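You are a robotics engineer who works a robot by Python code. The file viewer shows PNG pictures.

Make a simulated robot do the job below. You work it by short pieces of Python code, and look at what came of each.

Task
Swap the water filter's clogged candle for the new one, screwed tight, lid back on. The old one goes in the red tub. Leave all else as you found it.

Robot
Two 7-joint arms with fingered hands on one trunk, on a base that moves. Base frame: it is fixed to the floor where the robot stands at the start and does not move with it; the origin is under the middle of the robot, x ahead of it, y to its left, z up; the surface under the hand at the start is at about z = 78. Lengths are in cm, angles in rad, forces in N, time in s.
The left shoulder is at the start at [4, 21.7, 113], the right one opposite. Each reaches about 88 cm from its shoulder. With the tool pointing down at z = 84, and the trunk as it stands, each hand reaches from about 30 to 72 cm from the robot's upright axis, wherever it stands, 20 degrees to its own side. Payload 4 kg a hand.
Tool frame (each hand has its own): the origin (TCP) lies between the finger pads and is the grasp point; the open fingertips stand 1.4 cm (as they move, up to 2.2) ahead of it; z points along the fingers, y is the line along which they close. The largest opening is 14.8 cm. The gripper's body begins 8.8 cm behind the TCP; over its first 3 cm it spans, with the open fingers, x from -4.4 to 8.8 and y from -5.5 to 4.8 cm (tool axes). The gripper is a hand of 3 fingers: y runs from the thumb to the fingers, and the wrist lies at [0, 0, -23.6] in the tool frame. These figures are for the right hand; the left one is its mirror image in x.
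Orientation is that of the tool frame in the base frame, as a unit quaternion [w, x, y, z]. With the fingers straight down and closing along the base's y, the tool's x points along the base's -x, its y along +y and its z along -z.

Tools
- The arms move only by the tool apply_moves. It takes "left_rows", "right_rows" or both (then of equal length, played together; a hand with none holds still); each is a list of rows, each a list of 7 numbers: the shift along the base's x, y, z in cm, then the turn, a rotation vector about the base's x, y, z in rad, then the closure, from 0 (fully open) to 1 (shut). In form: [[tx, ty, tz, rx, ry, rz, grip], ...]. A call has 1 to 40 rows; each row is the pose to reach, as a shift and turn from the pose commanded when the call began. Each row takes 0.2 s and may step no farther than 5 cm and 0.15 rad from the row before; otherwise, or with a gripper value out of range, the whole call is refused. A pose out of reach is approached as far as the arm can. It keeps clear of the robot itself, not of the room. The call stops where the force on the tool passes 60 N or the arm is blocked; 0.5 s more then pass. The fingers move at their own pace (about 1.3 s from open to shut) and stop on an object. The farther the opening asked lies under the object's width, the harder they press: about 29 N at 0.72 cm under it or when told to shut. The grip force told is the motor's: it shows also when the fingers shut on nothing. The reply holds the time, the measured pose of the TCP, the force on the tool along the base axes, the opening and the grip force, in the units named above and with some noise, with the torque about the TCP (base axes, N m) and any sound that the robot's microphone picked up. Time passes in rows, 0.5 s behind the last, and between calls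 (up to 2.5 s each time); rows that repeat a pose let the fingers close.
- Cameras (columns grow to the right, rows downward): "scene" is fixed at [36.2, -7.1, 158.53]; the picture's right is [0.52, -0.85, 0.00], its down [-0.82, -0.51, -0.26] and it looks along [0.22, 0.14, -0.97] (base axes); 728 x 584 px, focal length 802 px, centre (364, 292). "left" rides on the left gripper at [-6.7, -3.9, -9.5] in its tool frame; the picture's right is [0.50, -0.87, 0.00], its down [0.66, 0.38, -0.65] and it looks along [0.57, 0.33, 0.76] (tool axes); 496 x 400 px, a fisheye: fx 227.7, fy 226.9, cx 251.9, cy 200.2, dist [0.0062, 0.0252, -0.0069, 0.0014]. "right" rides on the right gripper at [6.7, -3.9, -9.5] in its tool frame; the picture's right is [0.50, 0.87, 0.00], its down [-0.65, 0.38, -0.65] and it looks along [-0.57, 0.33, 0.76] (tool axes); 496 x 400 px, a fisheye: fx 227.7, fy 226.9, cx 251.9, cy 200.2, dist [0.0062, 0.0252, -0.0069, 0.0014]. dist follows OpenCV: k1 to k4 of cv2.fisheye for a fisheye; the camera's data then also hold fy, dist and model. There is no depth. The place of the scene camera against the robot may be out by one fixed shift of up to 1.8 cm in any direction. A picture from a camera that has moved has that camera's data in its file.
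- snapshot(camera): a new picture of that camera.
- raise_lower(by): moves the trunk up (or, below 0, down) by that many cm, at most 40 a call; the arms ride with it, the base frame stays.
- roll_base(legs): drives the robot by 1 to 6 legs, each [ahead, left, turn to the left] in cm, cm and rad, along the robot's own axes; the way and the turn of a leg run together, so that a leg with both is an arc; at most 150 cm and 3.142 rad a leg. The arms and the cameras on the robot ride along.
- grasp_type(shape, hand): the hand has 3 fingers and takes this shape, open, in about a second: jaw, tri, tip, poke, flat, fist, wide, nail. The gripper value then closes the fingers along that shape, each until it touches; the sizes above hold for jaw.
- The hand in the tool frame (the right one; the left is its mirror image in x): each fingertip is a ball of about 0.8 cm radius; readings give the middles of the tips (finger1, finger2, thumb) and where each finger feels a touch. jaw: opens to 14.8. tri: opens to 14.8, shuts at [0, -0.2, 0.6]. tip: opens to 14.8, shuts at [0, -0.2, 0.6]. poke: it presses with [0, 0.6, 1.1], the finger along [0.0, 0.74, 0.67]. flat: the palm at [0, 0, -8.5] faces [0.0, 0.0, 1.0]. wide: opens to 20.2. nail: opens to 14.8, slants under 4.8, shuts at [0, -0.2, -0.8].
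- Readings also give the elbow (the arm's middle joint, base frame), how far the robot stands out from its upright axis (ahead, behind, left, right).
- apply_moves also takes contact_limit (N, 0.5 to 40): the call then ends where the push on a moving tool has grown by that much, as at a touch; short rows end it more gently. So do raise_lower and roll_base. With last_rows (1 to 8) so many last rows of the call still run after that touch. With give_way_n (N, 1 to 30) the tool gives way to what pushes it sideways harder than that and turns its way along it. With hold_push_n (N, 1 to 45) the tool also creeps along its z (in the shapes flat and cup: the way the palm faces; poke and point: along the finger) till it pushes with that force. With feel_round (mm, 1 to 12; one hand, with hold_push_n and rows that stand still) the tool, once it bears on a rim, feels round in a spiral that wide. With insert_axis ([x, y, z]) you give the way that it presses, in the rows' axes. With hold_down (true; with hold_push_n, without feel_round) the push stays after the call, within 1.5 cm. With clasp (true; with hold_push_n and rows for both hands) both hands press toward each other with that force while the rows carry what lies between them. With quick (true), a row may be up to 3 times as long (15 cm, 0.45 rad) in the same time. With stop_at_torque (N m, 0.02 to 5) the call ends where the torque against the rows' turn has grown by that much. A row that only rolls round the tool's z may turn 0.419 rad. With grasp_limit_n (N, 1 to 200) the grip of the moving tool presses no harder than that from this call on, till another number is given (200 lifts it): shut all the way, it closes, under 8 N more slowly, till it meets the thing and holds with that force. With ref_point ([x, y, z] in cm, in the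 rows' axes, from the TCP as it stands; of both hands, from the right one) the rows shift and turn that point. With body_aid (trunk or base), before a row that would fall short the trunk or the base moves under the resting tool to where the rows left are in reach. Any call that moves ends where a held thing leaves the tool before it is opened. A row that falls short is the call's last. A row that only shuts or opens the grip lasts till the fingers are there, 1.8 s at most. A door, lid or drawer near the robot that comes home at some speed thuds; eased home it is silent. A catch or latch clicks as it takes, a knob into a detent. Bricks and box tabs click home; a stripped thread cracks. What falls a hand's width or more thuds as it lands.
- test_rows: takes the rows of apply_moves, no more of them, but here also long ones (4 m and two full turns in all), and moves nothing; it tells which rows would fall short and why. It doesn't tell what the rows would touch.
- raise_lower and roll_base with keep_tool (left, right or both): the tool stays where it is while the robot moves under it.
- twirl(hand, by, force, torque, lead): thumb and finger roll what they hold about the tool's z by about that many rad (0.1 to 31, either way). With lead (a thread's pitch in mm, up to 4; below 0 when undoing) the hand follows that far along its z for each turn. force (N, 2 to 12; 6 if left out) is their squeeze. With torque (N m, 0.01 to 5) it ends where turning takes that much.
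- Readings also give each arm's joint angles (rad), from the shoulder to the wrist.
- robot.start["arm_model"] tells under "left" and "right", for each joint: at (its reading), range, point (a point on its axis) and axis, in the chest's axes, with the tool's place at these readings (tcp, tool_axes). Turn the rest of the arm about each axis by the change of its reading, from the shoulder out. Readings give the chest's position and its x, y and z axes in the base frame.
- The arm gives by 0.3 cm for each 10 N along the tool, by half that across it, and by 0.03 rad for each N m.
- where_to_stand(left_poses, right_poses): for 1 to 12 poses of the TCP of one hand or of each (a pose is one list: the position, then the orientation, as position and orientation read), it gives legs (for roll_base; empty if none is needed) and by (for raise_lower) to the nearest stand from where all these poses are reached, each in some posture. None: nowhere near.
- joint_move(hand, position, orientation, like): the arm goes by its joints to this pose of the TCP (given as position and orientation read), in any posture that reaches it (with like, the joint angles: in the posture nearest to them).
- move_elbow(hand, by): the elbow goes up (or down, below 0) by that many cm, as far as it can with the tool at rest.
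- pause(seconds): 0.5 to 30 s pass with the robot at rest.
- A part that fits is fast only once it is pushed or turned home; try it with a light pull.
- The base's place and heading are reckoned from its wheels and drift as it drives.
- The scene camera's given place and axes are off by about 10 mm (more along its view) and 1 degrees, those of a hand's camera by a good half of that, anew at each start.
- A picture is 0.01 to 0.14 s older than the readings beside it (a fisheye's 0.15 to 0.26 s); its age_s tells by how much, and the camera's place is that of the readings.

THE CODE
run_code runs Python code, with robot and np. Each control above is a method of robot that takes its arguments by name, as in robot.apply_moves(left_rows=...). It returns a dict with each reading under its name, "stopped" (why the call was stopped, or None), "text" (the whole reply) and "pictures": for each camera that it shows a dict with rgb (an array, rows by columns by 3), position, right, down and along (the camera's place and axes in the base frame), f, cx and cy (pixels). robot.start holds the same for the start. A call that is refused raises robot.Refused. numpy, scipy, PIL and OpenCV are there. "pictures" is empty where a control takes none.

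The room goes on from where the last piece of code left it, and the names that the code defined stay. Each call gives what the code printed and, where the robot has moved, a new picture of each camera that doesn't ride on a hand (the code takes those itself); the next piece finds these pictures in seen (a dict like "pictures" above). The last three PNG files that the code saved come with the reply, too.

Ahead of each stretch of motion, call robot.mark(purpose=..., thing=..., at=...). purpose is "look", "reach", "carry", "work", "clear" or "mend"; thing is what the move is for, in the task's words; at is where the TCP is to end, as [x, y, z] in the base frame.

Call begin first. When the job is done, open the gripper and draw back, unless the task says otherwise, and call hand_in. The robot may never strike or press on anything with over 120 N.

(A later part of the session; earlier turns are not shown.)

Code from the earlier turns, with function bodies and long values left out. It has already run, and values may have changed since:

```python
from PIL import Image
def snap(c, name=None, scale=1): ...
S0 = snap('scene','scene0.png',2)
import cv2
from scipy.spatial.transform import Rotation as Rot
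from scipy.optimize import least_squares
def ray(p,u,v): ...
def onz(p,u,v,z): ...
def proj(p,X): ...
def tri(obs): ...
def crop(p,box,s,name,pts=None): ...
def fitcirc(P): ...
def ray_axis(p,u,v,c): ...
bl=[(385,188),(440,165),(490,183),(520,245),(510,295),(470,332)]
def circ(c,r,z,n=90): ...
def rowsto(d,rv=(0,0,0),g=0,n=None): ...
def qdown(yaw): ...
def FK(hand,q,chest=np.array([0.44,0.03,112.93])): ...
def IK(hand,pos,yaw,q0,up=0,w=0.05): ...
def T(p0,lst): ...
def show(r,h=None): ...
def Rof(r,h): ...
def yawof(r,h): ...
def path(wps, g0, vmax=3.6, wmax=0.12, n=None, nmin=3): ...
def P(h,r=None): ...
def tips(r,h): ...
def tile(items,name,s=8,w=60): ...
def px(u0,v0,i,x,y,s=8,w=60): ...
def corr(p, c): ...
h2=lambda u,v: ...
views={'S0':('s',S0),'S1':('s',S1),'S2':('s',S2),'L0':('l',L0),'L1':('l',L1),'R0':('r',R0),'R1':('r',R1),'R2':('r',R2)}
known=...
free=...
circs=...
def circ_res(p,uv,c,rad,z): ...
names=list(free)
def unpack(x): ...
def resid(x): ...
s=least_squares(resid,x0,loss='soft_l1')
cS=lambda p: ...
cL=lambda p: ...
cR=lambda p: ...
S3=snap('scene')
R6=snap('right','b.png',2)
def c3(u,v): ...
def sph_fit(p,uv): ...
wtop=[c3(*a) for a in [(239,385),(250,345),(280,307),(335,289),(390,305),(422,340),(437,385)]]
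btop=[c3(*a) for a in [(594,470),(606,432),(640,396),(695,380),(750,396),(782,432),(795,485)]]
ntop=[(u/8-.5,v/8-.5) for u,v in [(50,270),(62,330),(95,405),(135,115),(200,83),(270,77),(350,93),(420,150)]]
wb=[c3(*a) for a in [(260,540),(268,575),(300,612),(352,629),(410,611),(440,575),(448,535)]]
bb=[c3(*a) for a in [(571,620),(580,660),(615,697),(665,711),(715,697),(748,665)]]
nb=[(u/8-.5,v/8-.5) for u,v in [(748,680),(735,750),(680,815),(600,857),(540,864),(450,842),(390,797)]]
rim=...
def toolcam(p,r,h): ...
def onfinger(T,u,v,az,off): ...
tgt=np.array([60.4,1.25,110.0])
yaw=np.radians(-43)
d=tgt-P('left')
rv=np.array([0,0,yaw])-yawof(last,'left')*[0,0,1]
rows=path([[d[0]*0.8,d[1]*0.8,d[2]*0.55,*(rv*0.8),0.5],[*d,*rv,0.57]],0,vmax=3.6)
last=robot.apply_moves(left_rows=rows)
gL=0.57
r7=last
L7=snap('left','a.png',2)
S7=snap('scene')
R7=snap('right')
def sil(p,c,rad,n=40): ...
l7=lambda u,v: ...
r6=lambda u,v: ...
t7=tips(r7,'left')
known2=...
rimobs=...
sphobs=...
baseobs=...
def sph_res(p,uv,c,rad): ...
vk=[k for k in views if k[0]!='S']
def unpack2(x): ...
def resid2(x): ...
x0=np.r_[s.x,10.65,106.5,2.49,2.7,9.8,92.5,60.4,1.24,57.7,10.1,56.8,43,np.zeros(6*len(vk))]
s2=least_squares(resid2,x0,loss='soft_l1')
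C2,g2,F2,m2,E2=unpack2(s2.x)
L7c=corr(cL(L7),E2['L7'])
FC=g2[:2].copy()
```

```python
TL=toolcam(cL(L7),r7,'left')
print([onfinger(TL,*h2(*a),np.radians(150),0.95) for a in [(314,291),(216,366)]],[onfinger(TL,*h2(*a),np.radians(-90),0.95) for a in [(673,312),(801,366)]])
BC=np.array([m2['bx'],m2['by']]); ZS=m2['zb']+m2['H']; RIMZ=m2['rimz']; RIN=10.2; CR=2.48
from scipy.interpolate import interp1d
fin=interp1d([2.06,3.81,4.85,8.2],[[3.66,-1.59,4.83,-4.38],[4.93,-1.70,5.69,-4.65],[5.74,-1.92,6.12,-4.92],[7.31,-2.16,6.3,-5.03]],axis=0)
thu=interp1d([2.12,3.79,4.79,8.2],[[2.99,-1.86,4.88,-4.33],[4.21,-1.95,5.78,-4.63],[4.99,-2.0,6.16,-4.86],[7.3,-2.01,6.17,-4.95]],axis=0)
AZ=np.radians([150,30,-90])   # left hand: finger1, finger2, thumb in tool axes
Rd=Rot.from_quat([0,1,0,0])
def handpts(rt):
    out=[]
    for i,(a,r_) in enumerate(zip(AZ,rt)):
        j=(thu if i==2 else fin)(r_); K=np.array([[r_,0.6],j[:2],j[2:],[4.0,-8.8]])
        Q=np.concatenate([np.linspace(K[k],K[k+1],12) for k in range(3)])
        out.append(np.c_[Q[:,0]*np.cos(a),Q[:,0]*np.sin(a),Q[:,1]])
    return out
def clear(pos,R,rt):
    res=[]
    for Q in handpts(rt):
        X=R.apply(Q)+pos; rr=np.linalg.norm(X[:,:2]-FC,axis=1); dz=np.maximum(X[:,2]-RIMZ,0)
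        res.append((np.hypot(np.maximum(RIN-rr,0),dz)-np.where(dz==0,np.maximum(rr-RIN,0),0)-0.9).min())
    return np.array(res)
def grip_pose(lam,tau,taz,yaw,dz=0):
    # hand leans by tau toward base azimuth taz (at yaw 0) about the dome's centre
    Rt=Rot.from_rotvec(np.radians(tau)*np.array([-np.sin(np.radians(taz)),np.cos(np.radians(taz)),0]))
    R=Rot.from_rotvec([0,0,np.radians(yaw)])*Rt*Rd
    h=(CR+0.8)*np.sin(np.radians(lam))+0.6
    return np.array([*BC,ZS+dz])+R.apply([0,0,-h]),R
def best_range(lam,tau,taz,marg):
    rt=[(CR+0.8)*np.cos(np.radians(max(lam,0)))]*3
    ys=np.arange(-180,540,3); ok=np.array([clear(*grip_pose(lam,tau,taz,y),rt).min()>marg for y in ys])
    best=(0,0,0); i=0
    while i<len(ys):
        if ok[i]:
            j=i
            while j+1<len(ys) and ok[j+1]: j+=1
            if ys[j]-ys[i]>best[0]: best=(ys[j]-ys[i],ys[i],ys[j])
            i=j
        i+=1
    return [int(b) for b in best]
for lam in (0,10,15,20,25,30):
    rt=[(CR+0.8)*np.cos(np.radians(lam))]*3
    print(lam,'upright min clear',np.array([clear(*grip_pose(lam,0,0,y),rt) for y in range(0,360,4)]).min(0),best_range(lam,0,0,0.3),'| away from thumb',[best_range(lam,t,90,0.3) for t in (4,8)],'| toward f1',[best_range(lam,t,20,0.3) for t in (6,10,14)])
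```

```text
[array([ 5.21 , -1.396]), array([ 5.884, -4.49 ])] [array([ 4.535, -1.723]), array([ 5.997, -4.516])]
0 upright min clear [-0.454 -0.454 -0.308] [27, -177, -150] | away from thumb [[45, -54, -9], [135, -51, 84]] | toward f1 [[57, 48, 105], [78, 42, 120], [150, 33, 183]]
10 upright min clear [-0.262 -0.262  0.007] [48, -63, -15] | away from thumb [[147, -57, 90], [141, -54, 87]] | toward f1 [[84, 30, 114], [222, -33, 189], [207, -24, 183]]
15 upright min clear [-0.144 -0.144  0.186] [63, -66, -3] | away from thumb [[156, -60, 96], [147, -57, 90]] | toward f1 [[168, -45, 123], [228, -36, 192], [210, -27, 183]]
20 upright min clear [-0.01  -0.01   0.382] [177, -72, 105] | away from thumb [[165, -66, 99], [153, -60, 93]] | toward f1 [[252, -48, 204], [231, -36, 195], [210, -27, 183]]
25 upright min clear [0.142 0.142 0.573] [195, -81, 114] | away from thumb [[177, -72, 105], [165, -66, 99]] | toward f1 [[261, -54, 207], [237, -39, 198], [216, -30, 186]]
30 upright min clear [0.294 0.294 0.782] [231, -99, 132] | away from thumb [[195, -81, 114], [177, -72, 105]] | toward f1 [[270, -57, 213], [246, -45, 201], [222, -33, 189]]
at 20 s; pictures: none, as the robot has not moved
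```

```python
for y in (-70,-66,-62,-58): print(y,clear(*grip_pose(21,0,0,y),[3.6]*3),clear(*grip_pose(21,0,0,y),[3.06]*3))
for y in (96,100,104): print(y,clear(*grip_pose(21,0,0,y),[3.6]*3),clear(*grip_pose(21,0,0,y),[3.06]*3))
def yawL(r=None):
    r=r or last
    x=Rof(r,'left').apply([0,1,0]); return np.degrees(np.arctan2(-x[0],x[1]))
def brief(r,h='left'):
    print('t',r['time_s'],'pos',r[h+'_position'],'yaw %.1f'%yawL(r) if h=='left' else '','tilt',np.round(Rof(r,h).apply([0,0,1])[:2],3),'F',r[h+'_ft_force'],r.get(h+'_mean force'),'T',r[h+'_torque'],'w',r[h+'_width'],'gf',r[h+'_gripper_force'])
    print('   tips',r[h+'_fingertips'],'touch',r.get(h+'_touch'),'q7',r[h+'_joint angles'][6],'stopped',r['stopped'])
    known_keys=('time_s','left_','right_','robot x','chest','stands','trunk','left joints','right joints')
    for l in r['text'].split('\n'):
        if not l.startswith(known_keys): print('   ',l)
tgt,_=grip_pose(21,0,0,-62); print(tgt)
robot.mark(purpose='reach',thing='clogged candle',at=tgt.tolist())
d=tgt-P('left'); dy=np.radians(-62-yawL())
rows=path([[d[0],d[1],d[2]*0.5,0,0,dy*0.8,0.6],[*d,0,0,dy,0.615]],gL,n=6)
last=robot.apply_moves(left_rows=rows,contact_limit=5); gL=0.615; brief(last); r8=last
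L8=snap('left','a.png',2)
```

```text
-70 [0.089 7.    2.45 ] [0.398 6.991 2.631]
-66 [0.187 7.316 2.244] [0.49  7.175 2.43 ]
-62 [0.296 7.627 2.047] [0.593 7.345 2.24 ]
-58 [0.416 7.865 1.857] [0.708 7.494 2.056]
96 [7.572 0.275 2.083] [7.315 0.574 2.274]
100 [7.26  0.168 2.28 ] [7.143 0.473 2.466]
104 [6.943 0.073 2.489] [6.956 0.382 2.669]
[ 60.197   1.277 104.309]
t 23.2 pos [60.19, 1.38, 104.45] yaw -62.0 tilt [-0.001 -0.002] F [-1.6, 2.3, 1.4] None T [-0.1, -0.1, 0.07] w 5.58 gf 0.1
   tips [[-3.03, 1.84, 0.62], [3.2, 1.89, 0.53], [-0.05, -3.61, 0.59]] touch [[-5.5, 2.99, -2.43], None, None] q7 -2.297 stopped None
at 23 s; pictures: scene, a.png
```

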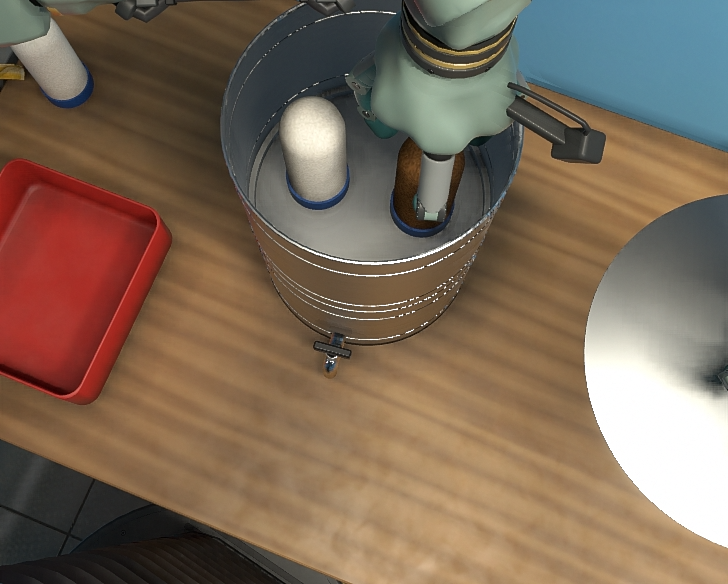

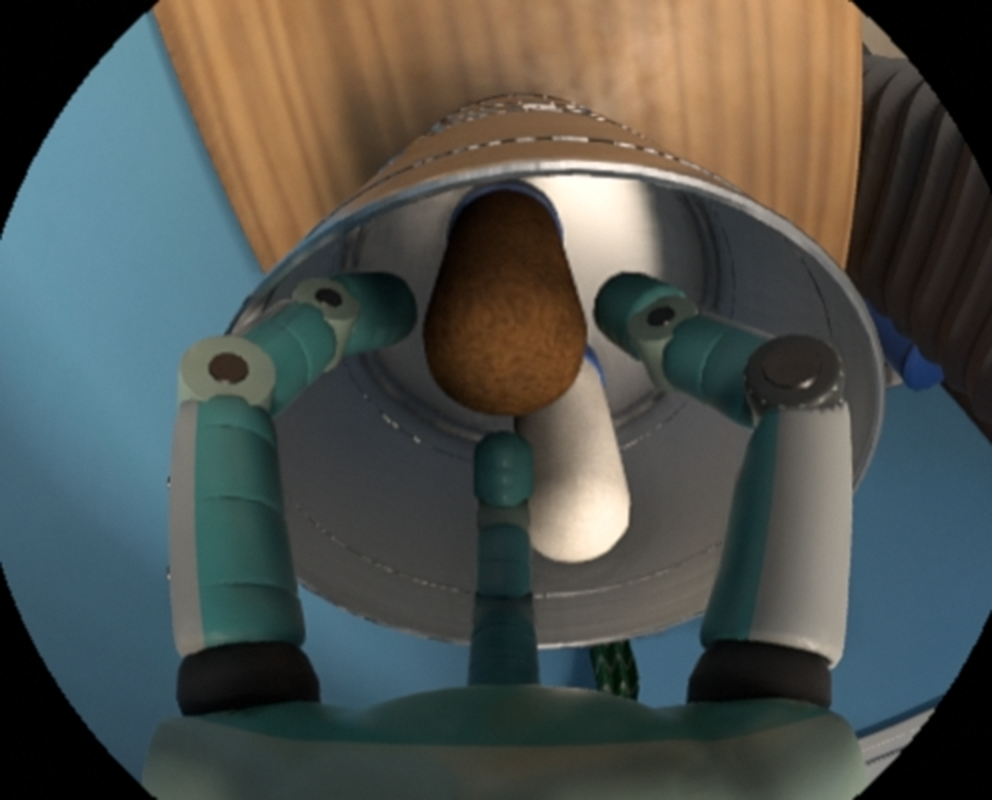

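```python
def handpts(rt):
    out=[]
    for i,(a,r_) in enumerate(zip(AZ,rt)):
        j=(thu if i==2 else fin)(r_)+np.array([0.17,0.25,0.17,0.15]); K=np.array([[r_,0.6],j[:2],j[2:],[4.0,-8.8]])
        Q=np.concatenate([np.linspace(K[k],K[k+1],12) for k in range(3)])
        out.append(np.c_[Q[:,0]*np.cos(a),Q[:,0]*np.sin(a),Q[:,1]])
    return out
Xt=P('left')+Rof(last,'left').apply([-5.5,2.99,-2.43]); print('touch',Xt,np.linalg.norm(Xt[:2]-FC))
RIN=10.1
print('now',clear(P('left'),Rof(last,'left'),[3.7,3.7,3.6]))
for lam in (5,10,15,20,25):
    rt=[(CR+0.8)*np.cos(np.radians(lam))]*3
    print(lam,'upright',np.array([clear(*grip_pose(lam,0,0,y),rt) for y in range(0,360,4)]).min(0),best_range(lam,0,0,0.2))
    print('    away from thumb',[(t,best_range(lam,t,90,0.2)) for t in (4,6,8,12)])
    for az in (10,20,30): print('    toward f1',az,[(t,best_range(lam,t,az,0.2)) for t in (10,13,16,20)])
```

```text
touch [ 65.414  -2.069 106.881] 10.133456890642462
now [0.052 7.32  1.904]
5 upright [-0.664 -0.664 -0.474] [21, -51, -30]
    away from thumb [(4, [39, -51, -12]), (6, [54, -48, 6]), (8, [129, -48, 81]), (12, [123, -45, 78])]
    toward f1 10 [(10, [66, 51, 117]), (13, [90, 48, 138]), (16, [135, 48, 183]), (20, [135, 45, 180])]
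    toward f1 20 [(10, [66, 45, 111]), (13, [84, 39, 123]), (16, [102, 33, 135]), (20, [150, 27, 177])]
    toward f1 30 [(10, [72, 36, 108]), (13, [90, 24, 114]), (16, [144, -24, 120]), (20, [150, -21, 129])]
10 upright [-0.561 -0.561 -0.321] [27, -54, -27]
    away from thumb [(4, [51, -51, 0]), (6, [135, -51, 84]), (8, [129, -48, 81]), (12, [123, -45, 78])]
    toward f1 10 [(10, [81, 45, 126]), (13, [141, 42, 183]), (16, [141, 39, 180]), (20, [138, 39, 177])]
    toward f1 20 [(10, [81, 36, 117]), (13, [99, 30, 129]), (16, [153, 24, 177]), (20, [156, 18, 174])]
    toward f1 30 [(10, [90, 21, 111]), (13, [144, -27, 117]), (16, [150, -24, 126]), (20, [159, -21, 138])]
15 upright [-0.441 -0.441 -0.145] [42, 51, 93]
    away from thumb [(4, [141, -54, 87]), (6, [141, -54, 87]), (8, [135, -51, 84]), (12, [129, -48, 81])]
    toward f1 10 [(10, [153, 36, 189]), (13, [150, 33, 183]), (16, [147, 33, 180]), (20, [144, 33, 177])]
    toward f1 20 [(10, [105, 21, 126]), (13, [204, -24, 180]), (16, [198, -21, 177]), (20, [189, -15, 174])]
    toward f1 30 [(10, [150, -33, 117]), (13, [153, -27, 126]), (16, [156, -21, 135]), (20, [189, -18, 171])]
20 upright [-0.326 -0.326  0.05 ] [54, -63, -9]
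    away from thumb [(4, [153, -60, 93]), (6, [147, -57, 90]), (8, [141, -54, 87]), (12, [135, -51, 84])]
    toward f1 10 [(10, [171, 21, 192]), (13, [165, 21, 186]), (16, [159, 21, 180]), (20, [156, 21, 177])]
    toward f1 20 [(10, [222, -33, 189]), (13, [210, -27, 183]), (16, [198, -21, 177]), (20, [189, -15, 174])]
    toward f1 30 [(10, [162, -36, 126]), (13, [168, -27, 141]), (16, [195, -21, 174]), (20, [189, -18, 171])]
25 upright [-0.19  -0.19   0.234] [171, -69, 102]
    away from thumb [(4, [159, -63, 96]), (6, [153, -60, 93]), (8, [153, -60, 93]), (12, [141, -54, 87])]
    toward f1 10 [(10, [231, -36, 195]), (13, [216, -27, 189]), (16, [204, -21, 183]), (20, [189, -12, 177])]
    toward f1 20 [(10, [228, -36, 192]), (13, [213, -27, 186]), (16, [201, -21, 180]), (20, [189, -15, 174])]
    toward f1 30 [(10, [228, -36, 192]), (13, [213, -30, 183]), (16, [201, -24, 177]), (20, [189, -18, 171])]
at 23 s; pictures: none, as the robot has not moved
```

```python
robot.mark(purpose='reach',thing='clogged candle',at=[60.2,1.3,104.45])
last=robot.apply_moves(left_rows=[[0,-0.08,0,0,0,0,1.0]],grasp_limit_n=28); gL=1.0; brief(last); r9=last
L9=snap('left','a.png',2); S9=snap('scene')
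```

```text
t 24.8 pos [60.19, 1.24, 104.23] yaw -62.0 tilt [-0.003  0.002] F [-0.5, -2.1, 0.5] None T [-0.01, -0.04, 0.06] w 3.92 gf 28.7
   tips [[-2.28, 1.25, 0.5], [2.36, 1.33, 0.48], [0.03, -2.77, 0.49]] touch [[-1.87, 1.11, 0.52], [1.84, 1.05, 0.58], [0.01, -2.25, 0.58]] q7 -2.3 stopped None
at 25 s; pictures: scene, a.png
```

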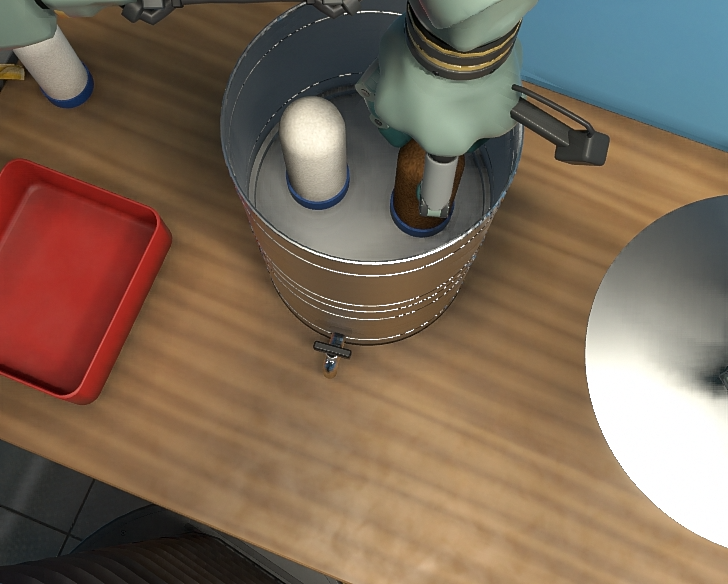

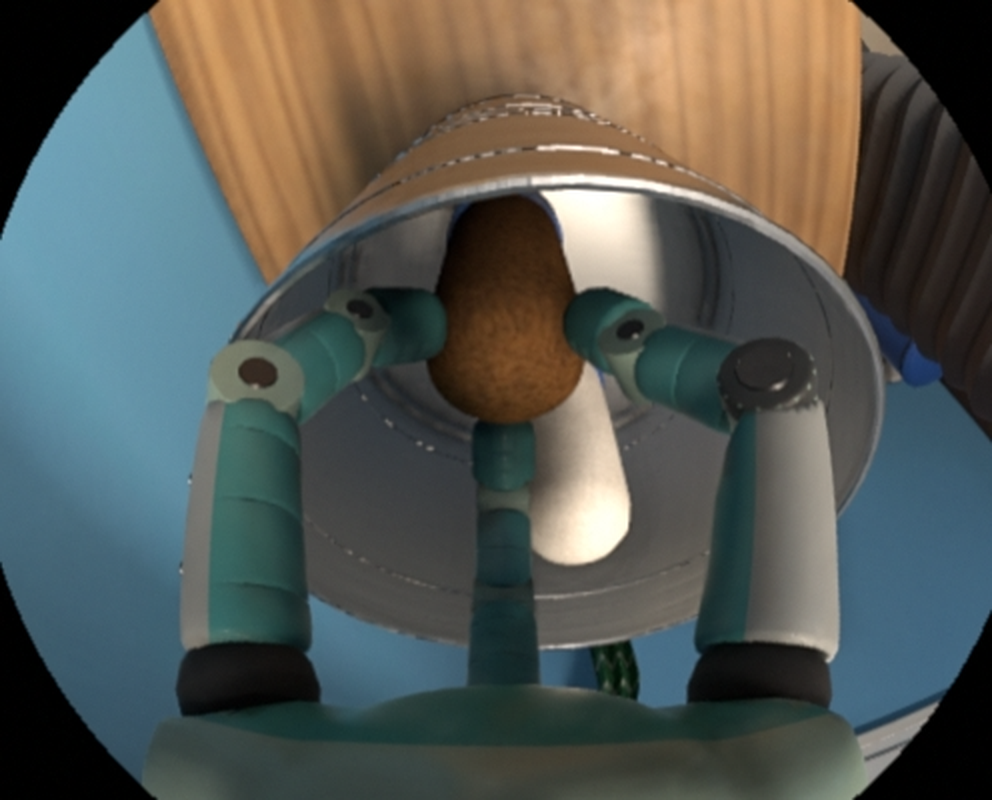

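```python
f8=[onfinger(TL,*h2(*a),np.radians(150),0.95) for a in [(328,297),(228,368)]]; t8=[onfinger(TL,*h2(*a),np.radians(-90),0.95) for a in [(660,316),(792,369)]]
f9=[onfinger(TL,*h2(*a),np.radians(150),0.95) for a in [(359,309),(258,373)]]; t9=[onfinger(TL,*h2(*a),np.radians(-90),0.95) for a in [(631,329),(765,371)]]
def outer(J,h,rl=0.9):
    (r1_,z1),(r2_,z2)=J; k=(r2_-r1_)/(z2-z1); return r1_+k*(-h-z1)+rl*np.sqrt(1+k*k)
print(f8,t8,f9,t9)
print('open finger at touch',outer(f8,2.43),'(felt 6.26)')
h=106.88-104.23
print('squeezed finger',outer(f9,h),'thumb',outer(t9,h),'open thumb',outer(t8,h),'wall',10.13-np.linalg.norm(BC-FC))
```

```text
[array([ 4.876, -1.39 ]), array([ 5.691, -4.422])] [array([ 4.252, -1.668]), array([ 5.836, -4.496])] [array([ 4.156, -1.33 ]), array([ 5.206, -4.253])] [array([ 3.578, -1.679]), array([ 5.425, -4.296])]
open finger at touch 6.087720102779523 (felt 6.26)
squeezed finger 5.5864393424792045 thumb 5.365268769362049 open thumb 5.833720626490268 wall 5.537148489686099
at 25 s; pictures: none, as the robot has not moved
```

```python
robot.mark(purpose='work',thing='clogged candle',at=[60.2,1.3,104.25])
last=robot.apply_moves(left_rows=[[0,0,0,0,0,a,1.0] for a in (0.03,0.065,0.10)],stop_at_torque=1.0); brief(last)
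L10=snap('left'); S10=snap('scene')
def tapshift(Sa,Sb):
    a=cv2.cvtColor(Sa['rgb'],cv2.COLOR_RGB2GRAY)[335:380,308:356].astype(np.float32); b=cv2.cvtColor(Sb['rgb'],cv2.COLOR_RGB2GRAY)[305:410,270:400].astype(np.float32)
    m=cv2.matchTemplate(b,a,cv2.TM_CCOEFF_NORMED); _,v,_,l=cv2.minMaxLoc(m); return (l[0]-38,l[1]-30,round(v,2))
print('tap shift px',tapshift(S0,S10))
tile([(L9,205,110),(L10,205,110)],'a.png',s=6,w=100)
```

```text
t 26.0 pos [60.2, 1.29, 104.24] yaw -56.9 tilt [-0.009  0.   ] F [-1.6, 1.9, -0.3] None T [-0.05, 0.01, -0.25] w 3.92 gf 28.2
   tips [[-2.43, 1.27, 0.44], [2.1, 1.56, 0.51], [0.03, -2.77, 0.49]] touch [[-1.96, 0.93, 0.62], [1.63, 1.18, 0.59], [0.05, -2.3, 0.67]] q7 -2.217 stopped None
tap shift px (0, 0, 0.95)
at 26 s; pictures: scene, a.png
```

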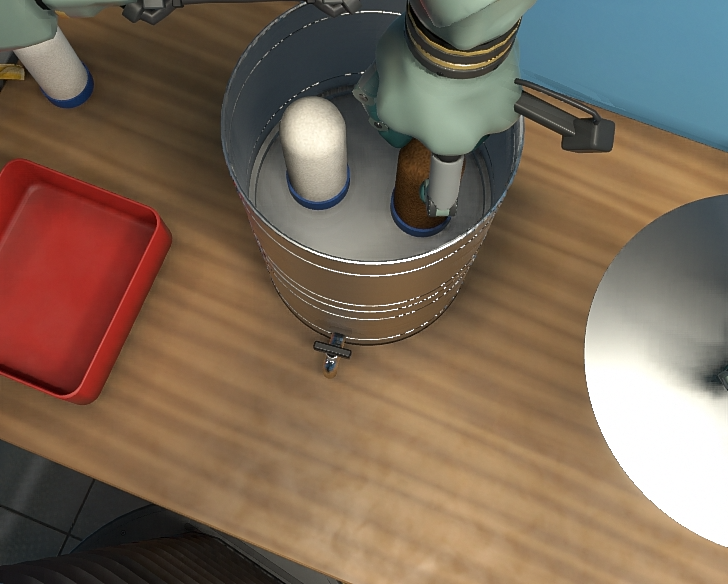

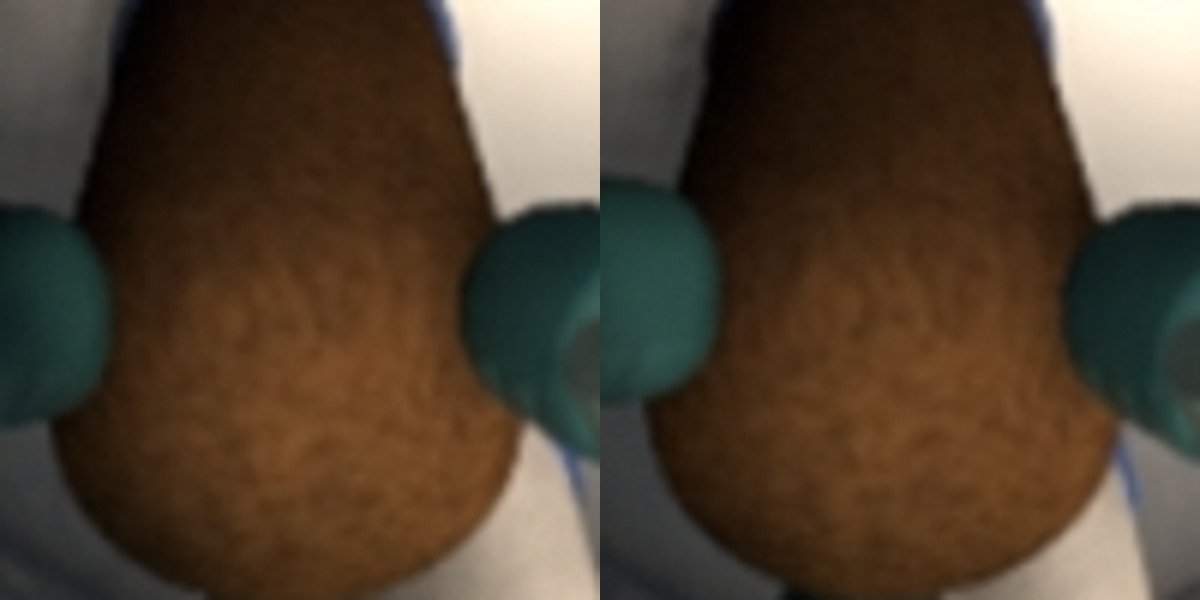

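```python
last=robot.apply_moves(left_rows=[[0,0,0,0,0,a,1.0] for a in (0.04,0.08,0.12)],stop_at_torque=0.8); brief(last)
L11=snap('left'); S11=snap('scene')
print('tap shift px',tapshift(S0,S11))
tile([(L10,205,110),(L11,205,110)],'a.png',s=6,w=100)
```

```text
t 27.2 pos [60.24, 1.27, 104.25] yaw -49.9 tilt [0. 0.] F [-0.2, 0.7, -0.4] None T [-0.04, 0.01, -0.32] w 3.91 gf 28.3
   tips [[-2.43, 1.27, 0.44], [2.04, 1.44, 0.54], [0.03, -2.77, 0.49]] touch [[-2.06, 0.96, 0.61], [1.61, 1.15, 0.63], [-0.01, -2.21, 0.68]] q7 -2.089 stopped None
tap shift px (0, 0, 0.95)
at 27 s; pictures: scene, a.png
```

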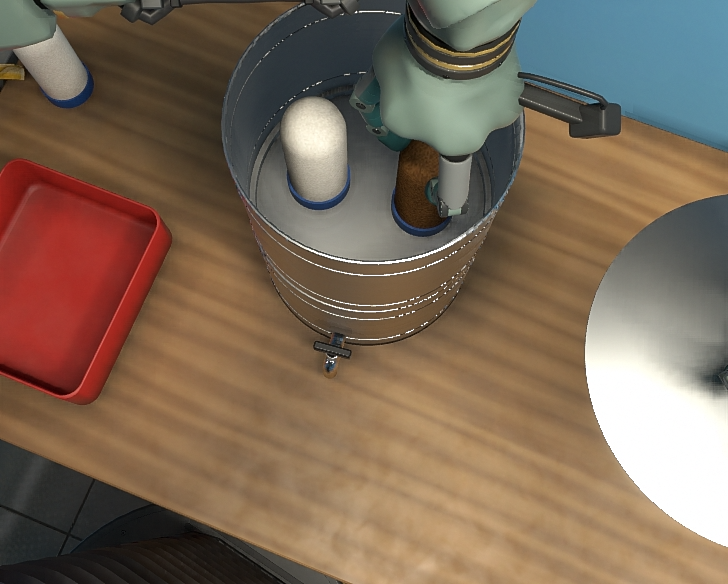

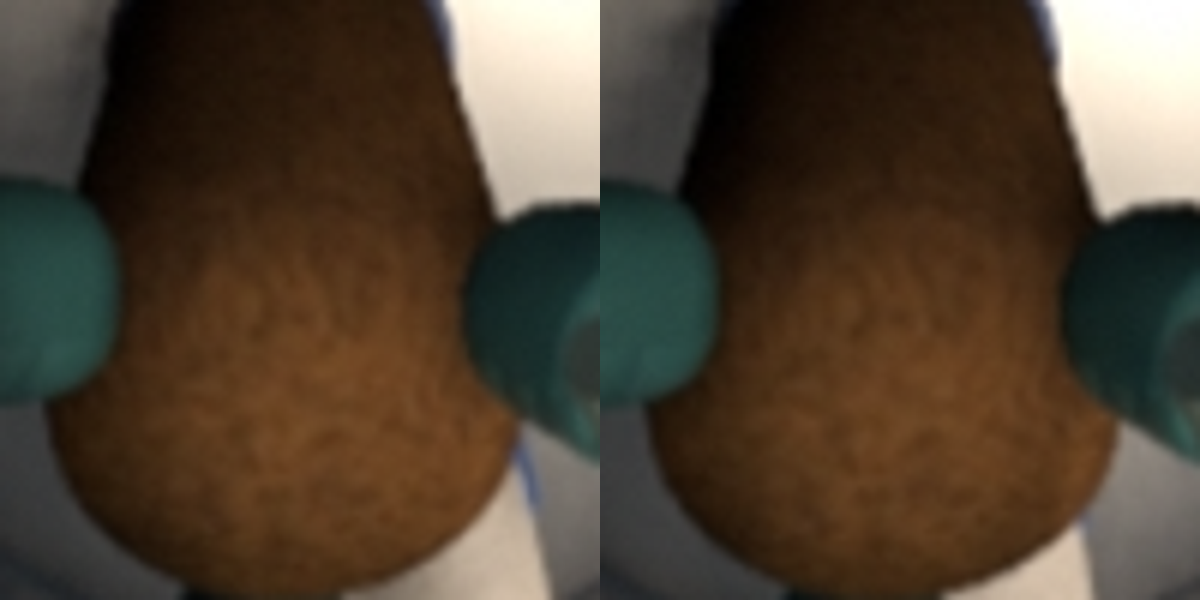

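```python
last=robot.apply_moves(left_rows=[[0,0,0.01*i,0,0,a,1.0] for i,a in enumerate((0.07,0.16,0.26,0.36,0.42))],stop_at_torque=0.5); brief(last)
L12=snap('left','b.png',2); S12=snap('scene')
def shift(Sa,Sb,box,m=25):
    u0,v0,u1,v1=box
    a=cv2.cvtColor(Sa['rgb'],cv2.COLOR_RGB2GRAY)[v0:v1,u0:u1].astype(np.float32); b=cv2.cvtColor(Sb['rgb'],cv2.COLOR_RGB2GRAY)[v0-m:v1+m,u0-m:u1+m].astype(np.float32)
    M=cv2.matchTemplate(b,a,cv2.TM_CCOEFF_NORMED); _,v,_,l=cv2.minMaxLoc(M); x,y=l
    f=lambda a,b,c:0.5*(a-c)/(a-2*b+c)
    try: return (round(x-m+f(M[y,x-1],M[y,x],M[y,x+1]),1),round(y-m+f(M[y-1,x],M[y,x],M[y+1,x]),1),round(v,2))
    except IndexError: return (x-m,y-m,v)
WB=(275,150,352,215); TB=(308,335,356,380)
for S in (S9,S10,S11,S12): print('white',shift(S3,S,WB),'tap',shift(S3,S,TB))
tile([(L11,205,110),(L12,205,110)],'a.png',s=6,w=100)
```

```text
t 28.8 pos [60.2, 1.09, 104.46] yaw -25.4 tilt [-0.008 -0.   ] F [1.0, -1.1, 0.1] None T [-0.03, 0.08, -0.06] w 3.92 gf 28.3
   tips [[-2.1, 1.39, 0.5], [2.44, 1.2, 0.49], [0.03, -2.77, 0.49]] touch [[-1.73, 1.15, 0.61], [1.95, 1.09, 0.62], [0.02, -2.25, 0.58]] q7 -1.681 stopped None
white (np.float32(-0.1), np.float32(-0.0), 0.99) tap (np.float32(0.0), np.float32(0.0), 1.0)
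white (np.float32(0.2), np.float32(0.0), 0.99) tap (np.float32(0.0), np.float32(0.0), 1.0)
white (np.float32(0.8), np.float32(0.2), 0.99) tap (np.float32(0.0), np.float32(-0.0), 1.0)
white (np.float32(0.8), np.float32(0.2), 0.98) tap (np.float32(0.0), np.float32(-0.0), 1.0)
at 29 s; pictures: scene, b.png, a.png
```

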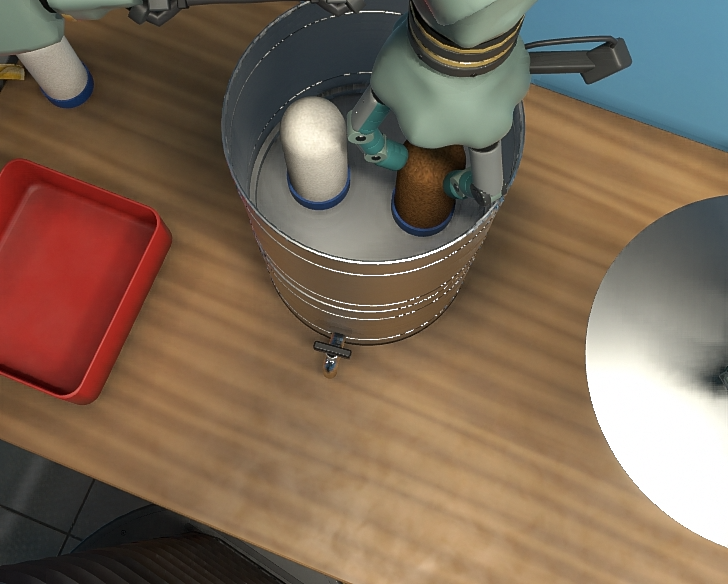

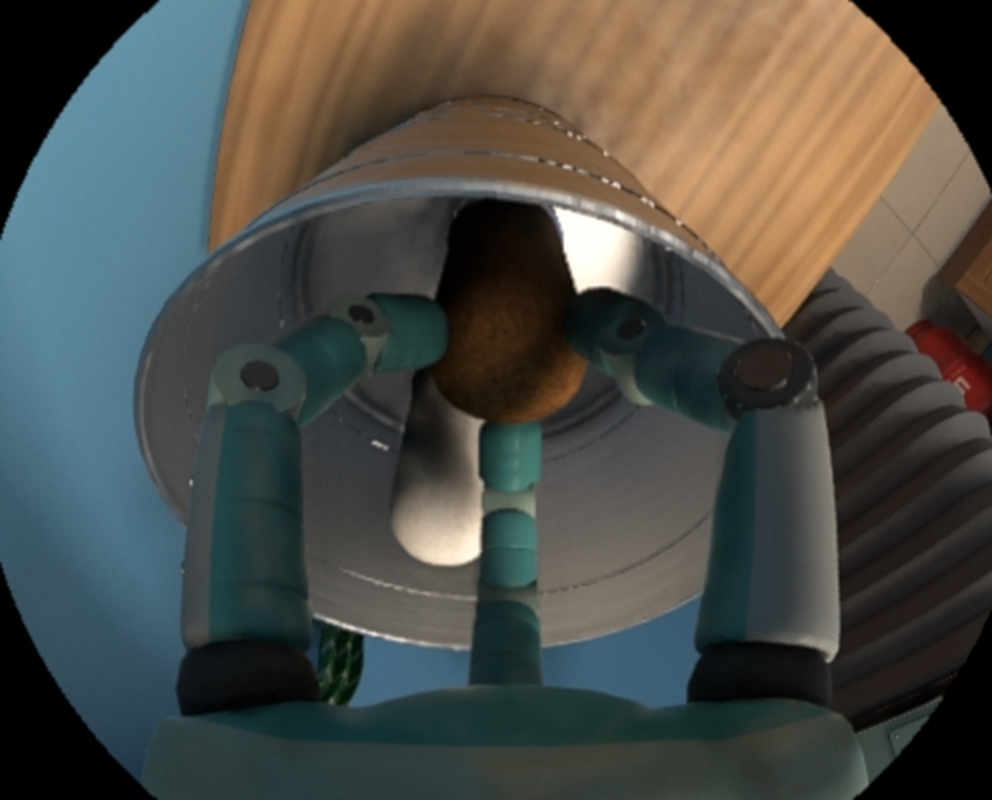

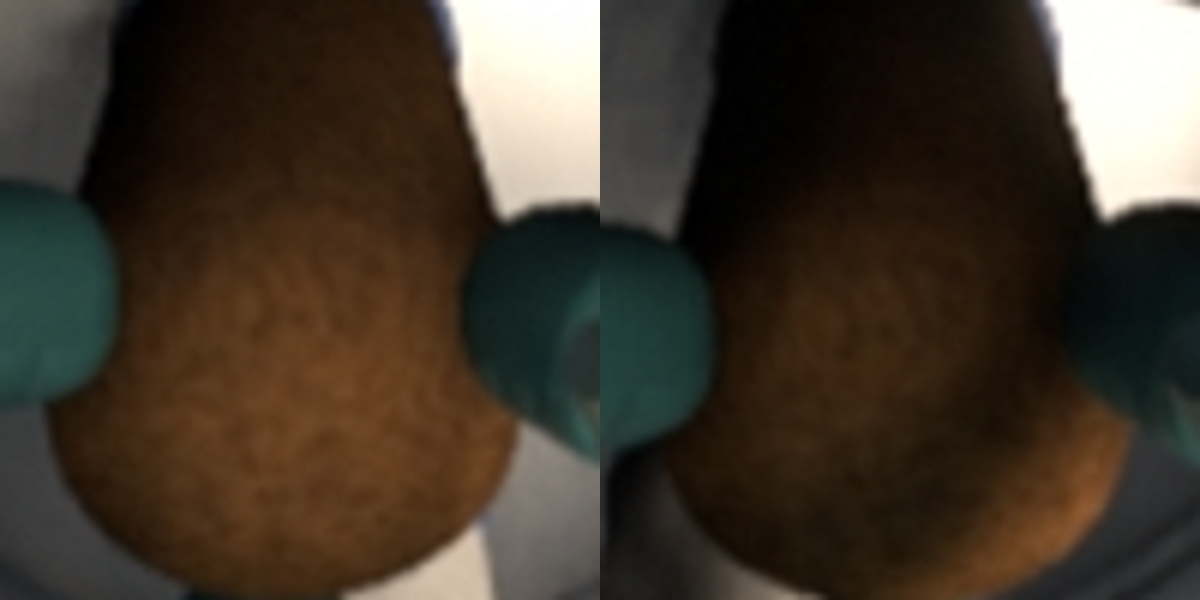

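```python
finL=interp1d([2.0,2.65,3.55,4.03],[[3.68,-1.28,4.85,-4.13],[4.156,-1.33,5.206,-4.253],[4.876,-1.39,5.691,-4.422],[5.21,-1.396,5.884,-4.49]],axis=0,fill_value='extrapolate')
thuL=interp1d([2.0,2.77,3.61,3.99],[[2.98,-1.66,5.0,-4.1],[3.578,-1.679,5.425,-4.296],[4.252,-1.668,5.836,-4.496],[4.535,-1.723,5.997,-4.516]],axis=0,fill_value='extrapolate')
def handpts(rt):
    out=[]
    for i,(a,r_) in enumerate(zip(AZ,rt)):
        j=(thuL if i==2 else finL)(r_)+np.array([0.17,0,0.17,0]); K=np.array([[r_,0.6],j[:2],j[2:],[4.0,-8.8]])
        Q=np.concatenate([np.linspace(K[k],K[k+1],14) for k in range(3)])
        out.append(np.c_[Q[:,0]*np.cos(a),Q[:,0]*np.sin(a),Q[:,1]])
    return out
RIN=10.13; RIMZ=106.88
print('check touch',clear(P('left',r8),Rof(r8,'left'),[3.55,3.7,3.6]))
Ry=lambda y:Rot.from_rotvec([0,0,np.radians(y)])*Rd
for z in (104.8,105.0,105.2,105.4):
    dz=z-0.55-(ZS+0.03); rt=np.sqrt(3.1**2-dz**2)
    print(z,round(np.degrees(np.arcsin(dz/3.1))),round(rt,2),np.array([clear(np.array([*BC,z]),Ry(y),[rt]*3) for y in range(0,360,4)]).min(0))
def rows_clear(rows,p0,y0):
    return np.array([clear(p0+np.array(r_[:3]),Ry(y0+np.degrees(r_[5])),[0.8+7.4*(1-r_[6])]*3).min() for r_ in rows])
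BC=np.array([60.22,1.24])
p0=P('left'); y0=yawL(); dxy=BC-p0[:2]; dy=np.radians(-88-y0)
ZH=105.25
rows=[[0,0,0,0,0,0,0.67],[*(dxy*0.5),0.7,0,0,-0.1,0.67],[*dxy,1.5,0,0,-0.35,0.69],[*dxy,1.8,0,0,-0.7,0.71],[*dxy,1.5,0,0,dy+0.08,0.72],[*dxy,ZH-p0[2]+0.2,0,0,dy,0.72],[*dxy,ZH-p0[2],0,0,dy,0.72]]
print(rows_clear(rows,p0,y0)); print(robot.test_rows(left_rows=rows)['text'])
```

```text
check touch [0.009 7.237 1.773]
104.8 33 2.6 [0.017 0.017 0.411]
105.0 37 2.46 [0.168 0.168 0.598]
105.2 42 2.29 [0.339 0.339 0.799]
105.4 48 2.09 [0.531 0.531 1.014]
[0.29  0.86  1.12  0.701 0.305 0.091 0.033]
every row is in reach
left fingertips at the last pose, as now bent (base frame): [[61.7, -0.7, 104.7], [61.4, 3.8, 104.7], [57.6, 1.3, 104.7]]
at 29 s; pictures: scene
```

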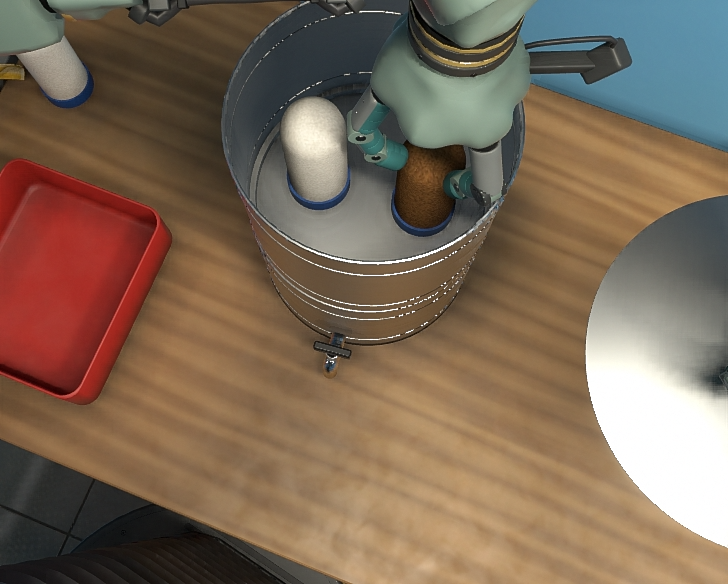

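```python
ZH=105.2; dy=np.radians(-70-y0)
rows=[[0,0,0,0,0,0,0.675],[*(dxy*0.5),0.6,0,0,-0.08,0.675],[*dxy,1.2,0,0,-0.28,0.675],[*dxy,1.3,0,0,-0.52,0.73],[*dxy,1.0,0,0,dy+0.06,0.73],[*dxy,ZH-p0[2],0,0,dy,0.73]]
print(rows_clear(rows,p0,y0))
robot.mark(purpose='work',thing='clogged candle',at=[*BC,ZH])
last=robot.apply_moves(left_rows=rows+[rows[-1][:6]+[1.0]],grasp_limit_n=14); brief(last); r13=last
L13=snap('left','a.png',2); S13=snap('scene'); print('white',shift(S3,S13,WB),'tap',shift(S3,S13,TB))
```

```text
[0.309 0.796 1.129 0.919 0.513 0.352]
Traceback (most recent call last):
  File "code34", line 6, in <module>
    last=robot.apply_moves(left_rows=rows+[rows[-1][:6]+[1.0]],grasp_limit_n=14); brief(last); r13=last
Refused: row 3 steps farther than a row can; nothing moved
at 29 s; pictures: scene
```

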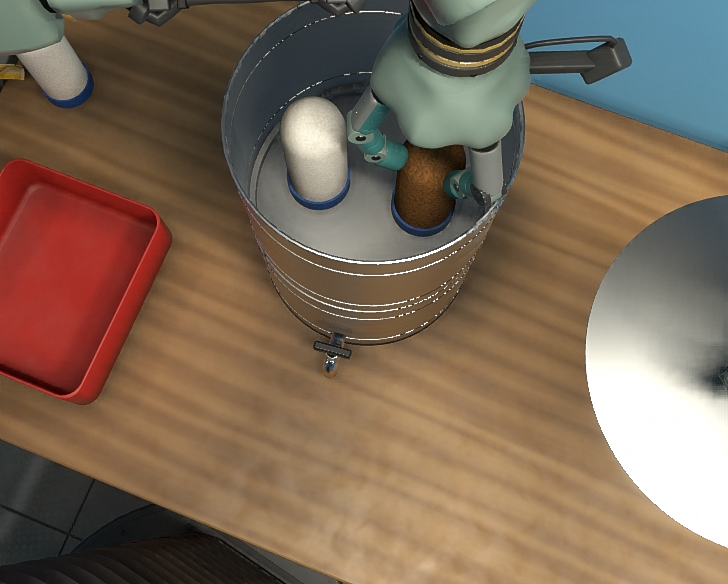

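```python
p0=np.array([60.2,1.2,104.36]); dxy=BC-p0[:2]
an=np.array([0,0.08,0.22,0.365,0.51,0.655,0.75,0.778])*(-dy/0.778)*-1
zs=[0,0.5,1.0,1.3,1.3,1.2,1.0,ZH-p0[2]]; gs=[0.675,0.675,0.675,0.73,0.73,0.73,0.73,0.73]
rows=[[*(dxy*min(i,2)/2),z,0,0,a,g_] for i,(z,a,g_) in enumerate(zip(zs,an,gs))]
print(an,rows_clear(rows,p0,y0))
last=robot.apply_moves(left_rows=rows+[rows[-1][:6]+[1.0]],grasp_limit_n=14); brief(last); r13=last
L13=snap('left','a.png',2); S13=snap('scene'); print('white',shift(S3,S13,WB),'tap',shift(S3,S13,TB))
```

```text
[-0.    -0.08  -0.22  -0.365 -0.51  -0.655 -0.75  -0.778] [0.347 0.745 1.198 1.189 0.905 0.634 0.44  0.352]
t 32.6 pos [60.27, 1.18, 105.39] yaw -69.9 tilt [-0.002 -0.003] F [1.4, 1.0, 2.2] None T [-0.04, 0.0, -0.05] w 3.0 gf 4.3
   tips [[-1.86, 1.15, 0.69], [1.86, 0.98, 0.5], [-0.02, -2.0, 0.44]] touch [[-1.75, 1.08, 1.42], [1.64, 0.71, 1.46], [-0.07, -1.72, 0.91]] q7 -2.443 stopped None
white (np.float32(0.7), np.float32(0.2), 0.98) tap (np.float32(0.0), np.float32(-0.0), 1.0)
at 33 s; pictures: scene, a.png
```

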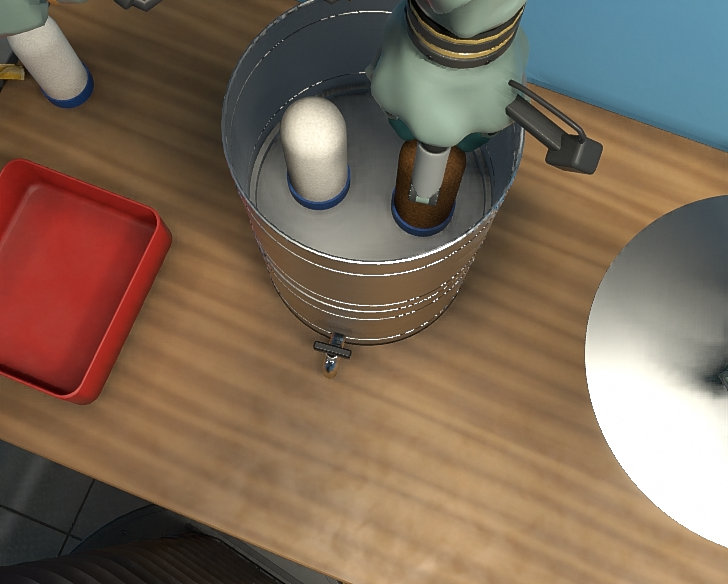

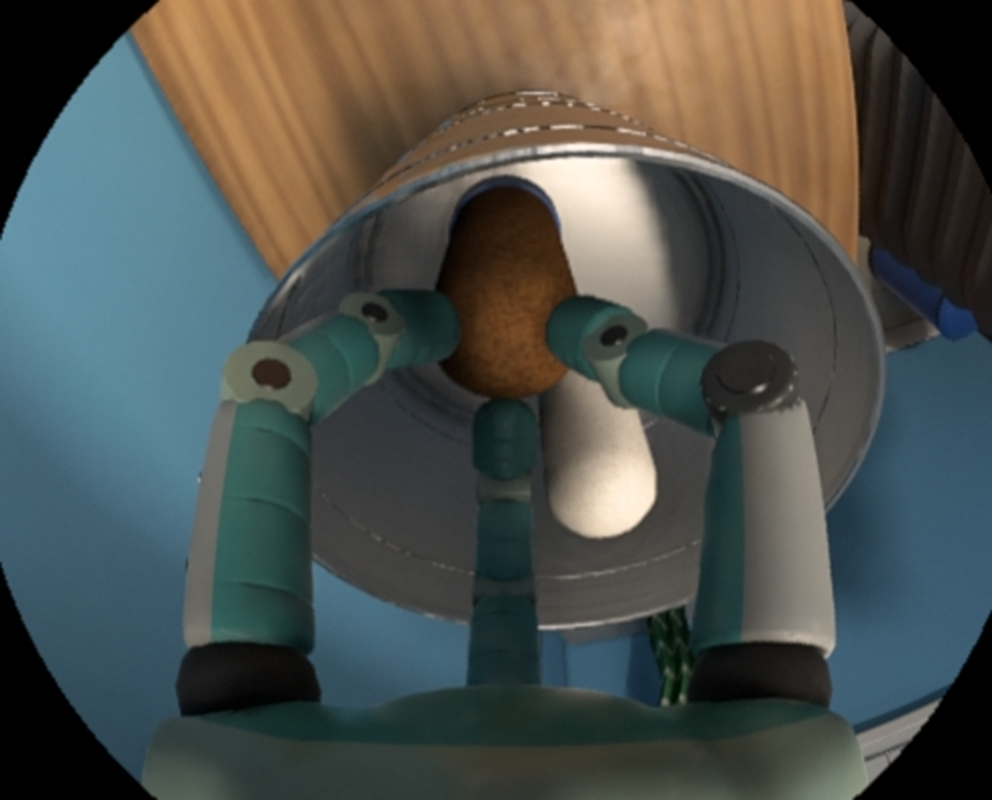

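```python
def roll_rows(total,wmax=0.25,z=0,g_=1.0,pre=None):
    n=int(np.ceil(abs(total)/wmax))+2; w=np.ones(n); w[0]=w[-1]=0.35; w[1]=w[-2]=0.75
    a=np.cumsum(w)/w.sum()*total
    return [[0,0,z,0,0,x,g_] for x in a]
rows=[[0,0,-0.15,0,0,0.02,1.0]]+[[0,0,-0.15,0,0,0.02+r_[5],1.0] for r_ in roll_rows(np.radians(110))]
last=robot.apply_moves(left_rows=rows,contact_limit=10); brief(last); r14=last
L14=snap('left','b.png',2); S14=snap('scene'); print('white',shift(S3,S14,WB),'tap',shift(S3,S14,TB))
def enh(items,name,s=7,w=80):
    W=Image.new('L',(w*s*len(items),w*s))
    for i,(p,u,v) in enumerate(items):
        g_=np.log(p['rgb'][...,0].astype(np.float32)+5); hp=cv2.GaussianBlur(g_,(0,0),0.7)-cv2.GaussianBlur(g_,(0,0),3)
        W.paste(Image.fromarray(np.clip(128+hp*1500,0,255).astype(np.uint8)).crop((u,v,u+w,v+w)).resize((w*s,w*s),Image.BICUBIC),(i*w*s,0))
    W.save(name)
enh([(L13,212,120),(L14,212,120)],'a.png')
```

```text
t 35.0 pos [60.31, 1.24, 105.63] yaw -0.1 tilt [-0.006  0.002] F [-0.4, 1.2, 3.1] None T [-0.01, 0.0, 0.02] w 2.91 gf 4.8
   tips [[-1.57, 1.03, 0.31], [1.64, 0.89, 0.47], [0.02, -1.89, 0.38]] touch [[-1.54, 0.71, 1.32], [1.45, 0.94, 1.33], [0.02, -1.65, 1.09]] q7 -1.271 stopped stopped in row 9 (left hand): the force on the tool changed by as much as was asked; the commanded pose now lies on the row's line, as far along as the tool got
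    stopped in row 9 (left hand): the force on the tool changed by as much as was asked; the commanded pose now lies on the row's line, as far along as the tool got
white (np.float32(0.7), np.float32(0.2), 0.98) tap (np.float32(0.0), np.float32(-0.0), 0.99)
at 35 s; pictures: scene, b.png, a.png
```

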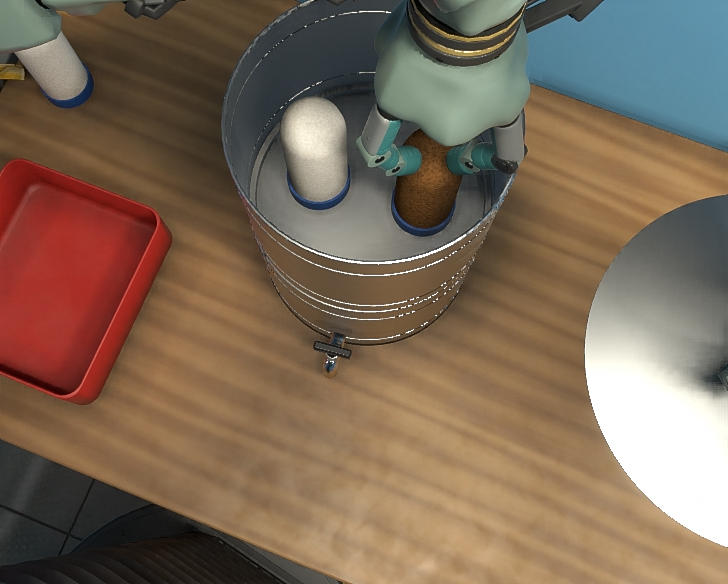

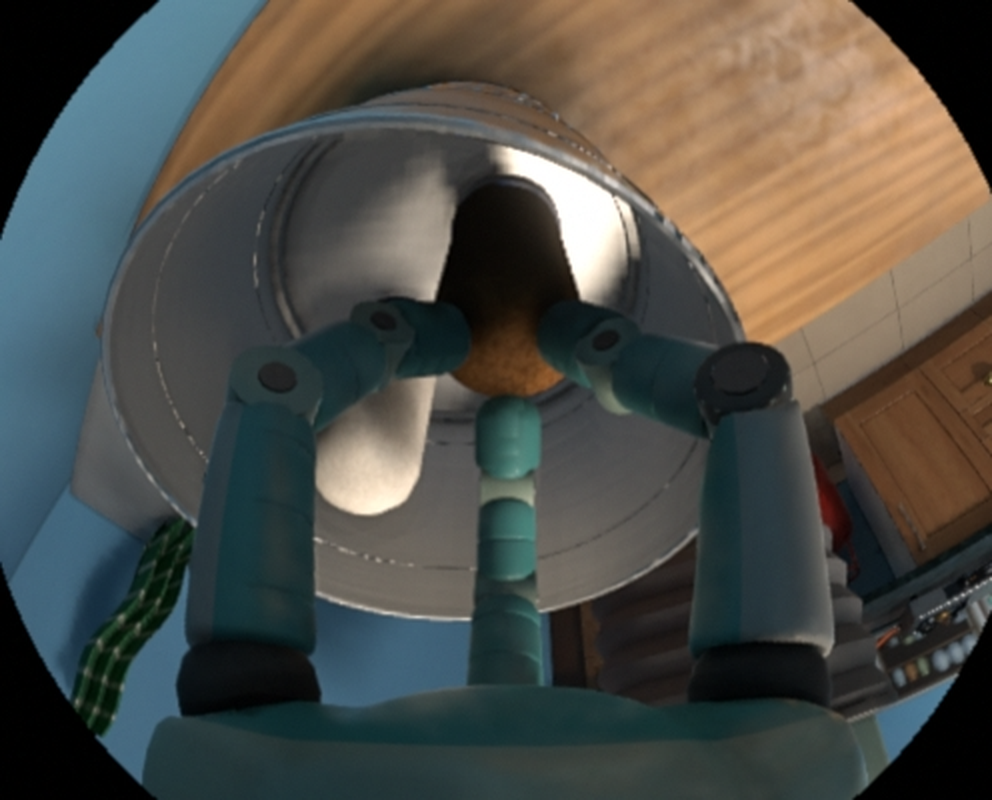

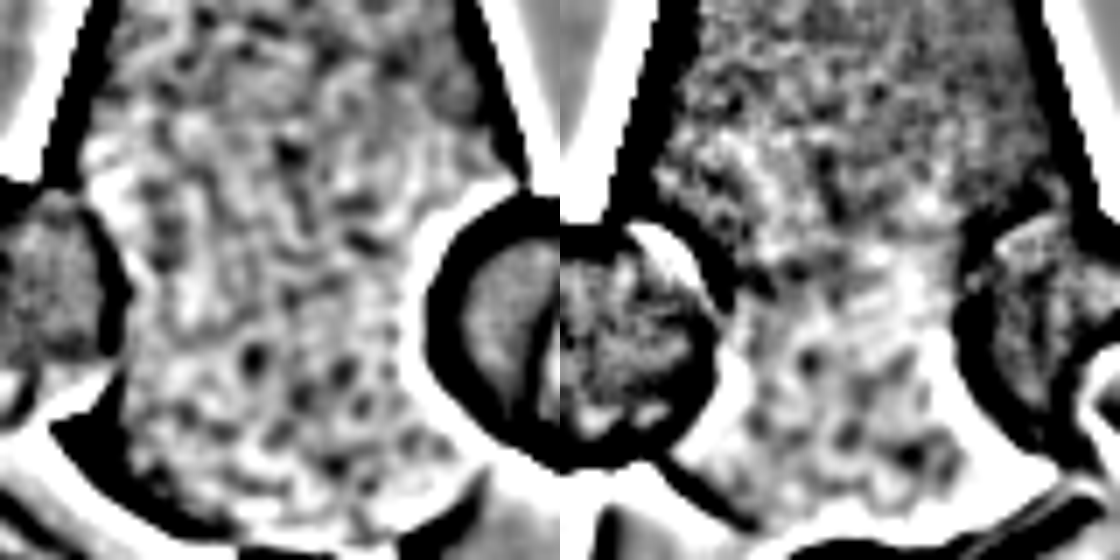

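```python
BB=(392,212,452,242)
for n,S in (('9',S9),('12',S12),('13',S13),('14',S14)): print(n,shift(S3,S,BB,8))
print('px per cm up',proj(cS(S3),[[*BC,93.9]])-proj(cS(S3),[[*BC,92.9]]))
tile([(S3,385,175),(S12,385,175),(S14,385,175)],'a.png',s=6,w=80)
print(r14['left_joint angles'],r13['left_joint angles'],r14['left_elbow'],r13['left_elbow'],r14['chest position'],r13['chest position'])
```

```text
9 (np.float32(-0.0), np.float32(0.3), 0.83)
12 (np.float32(1.0), np.float32(-0.8), 0.98)
13 (np.float32(1.0), np.float32(-0.9), 0.97)
14 (np.float32(1.1), np.float32(-1.0), 0.98)
px per cm up [[ 0.912 -4.162]]
[1.642, 0.084, -1.613, 1.009, -2.114, 1.922, -1.271] [1.658, 0.087, -1.688, 1.025, -2.021, 1.836, -2.443] [40.69, 21.6, 128.92] [40.44, 22.21, 130.53] [0.78, -0.04, 126.62] [0.67, -0.12, 127.41]
at 35 s; pictures: a.png
```

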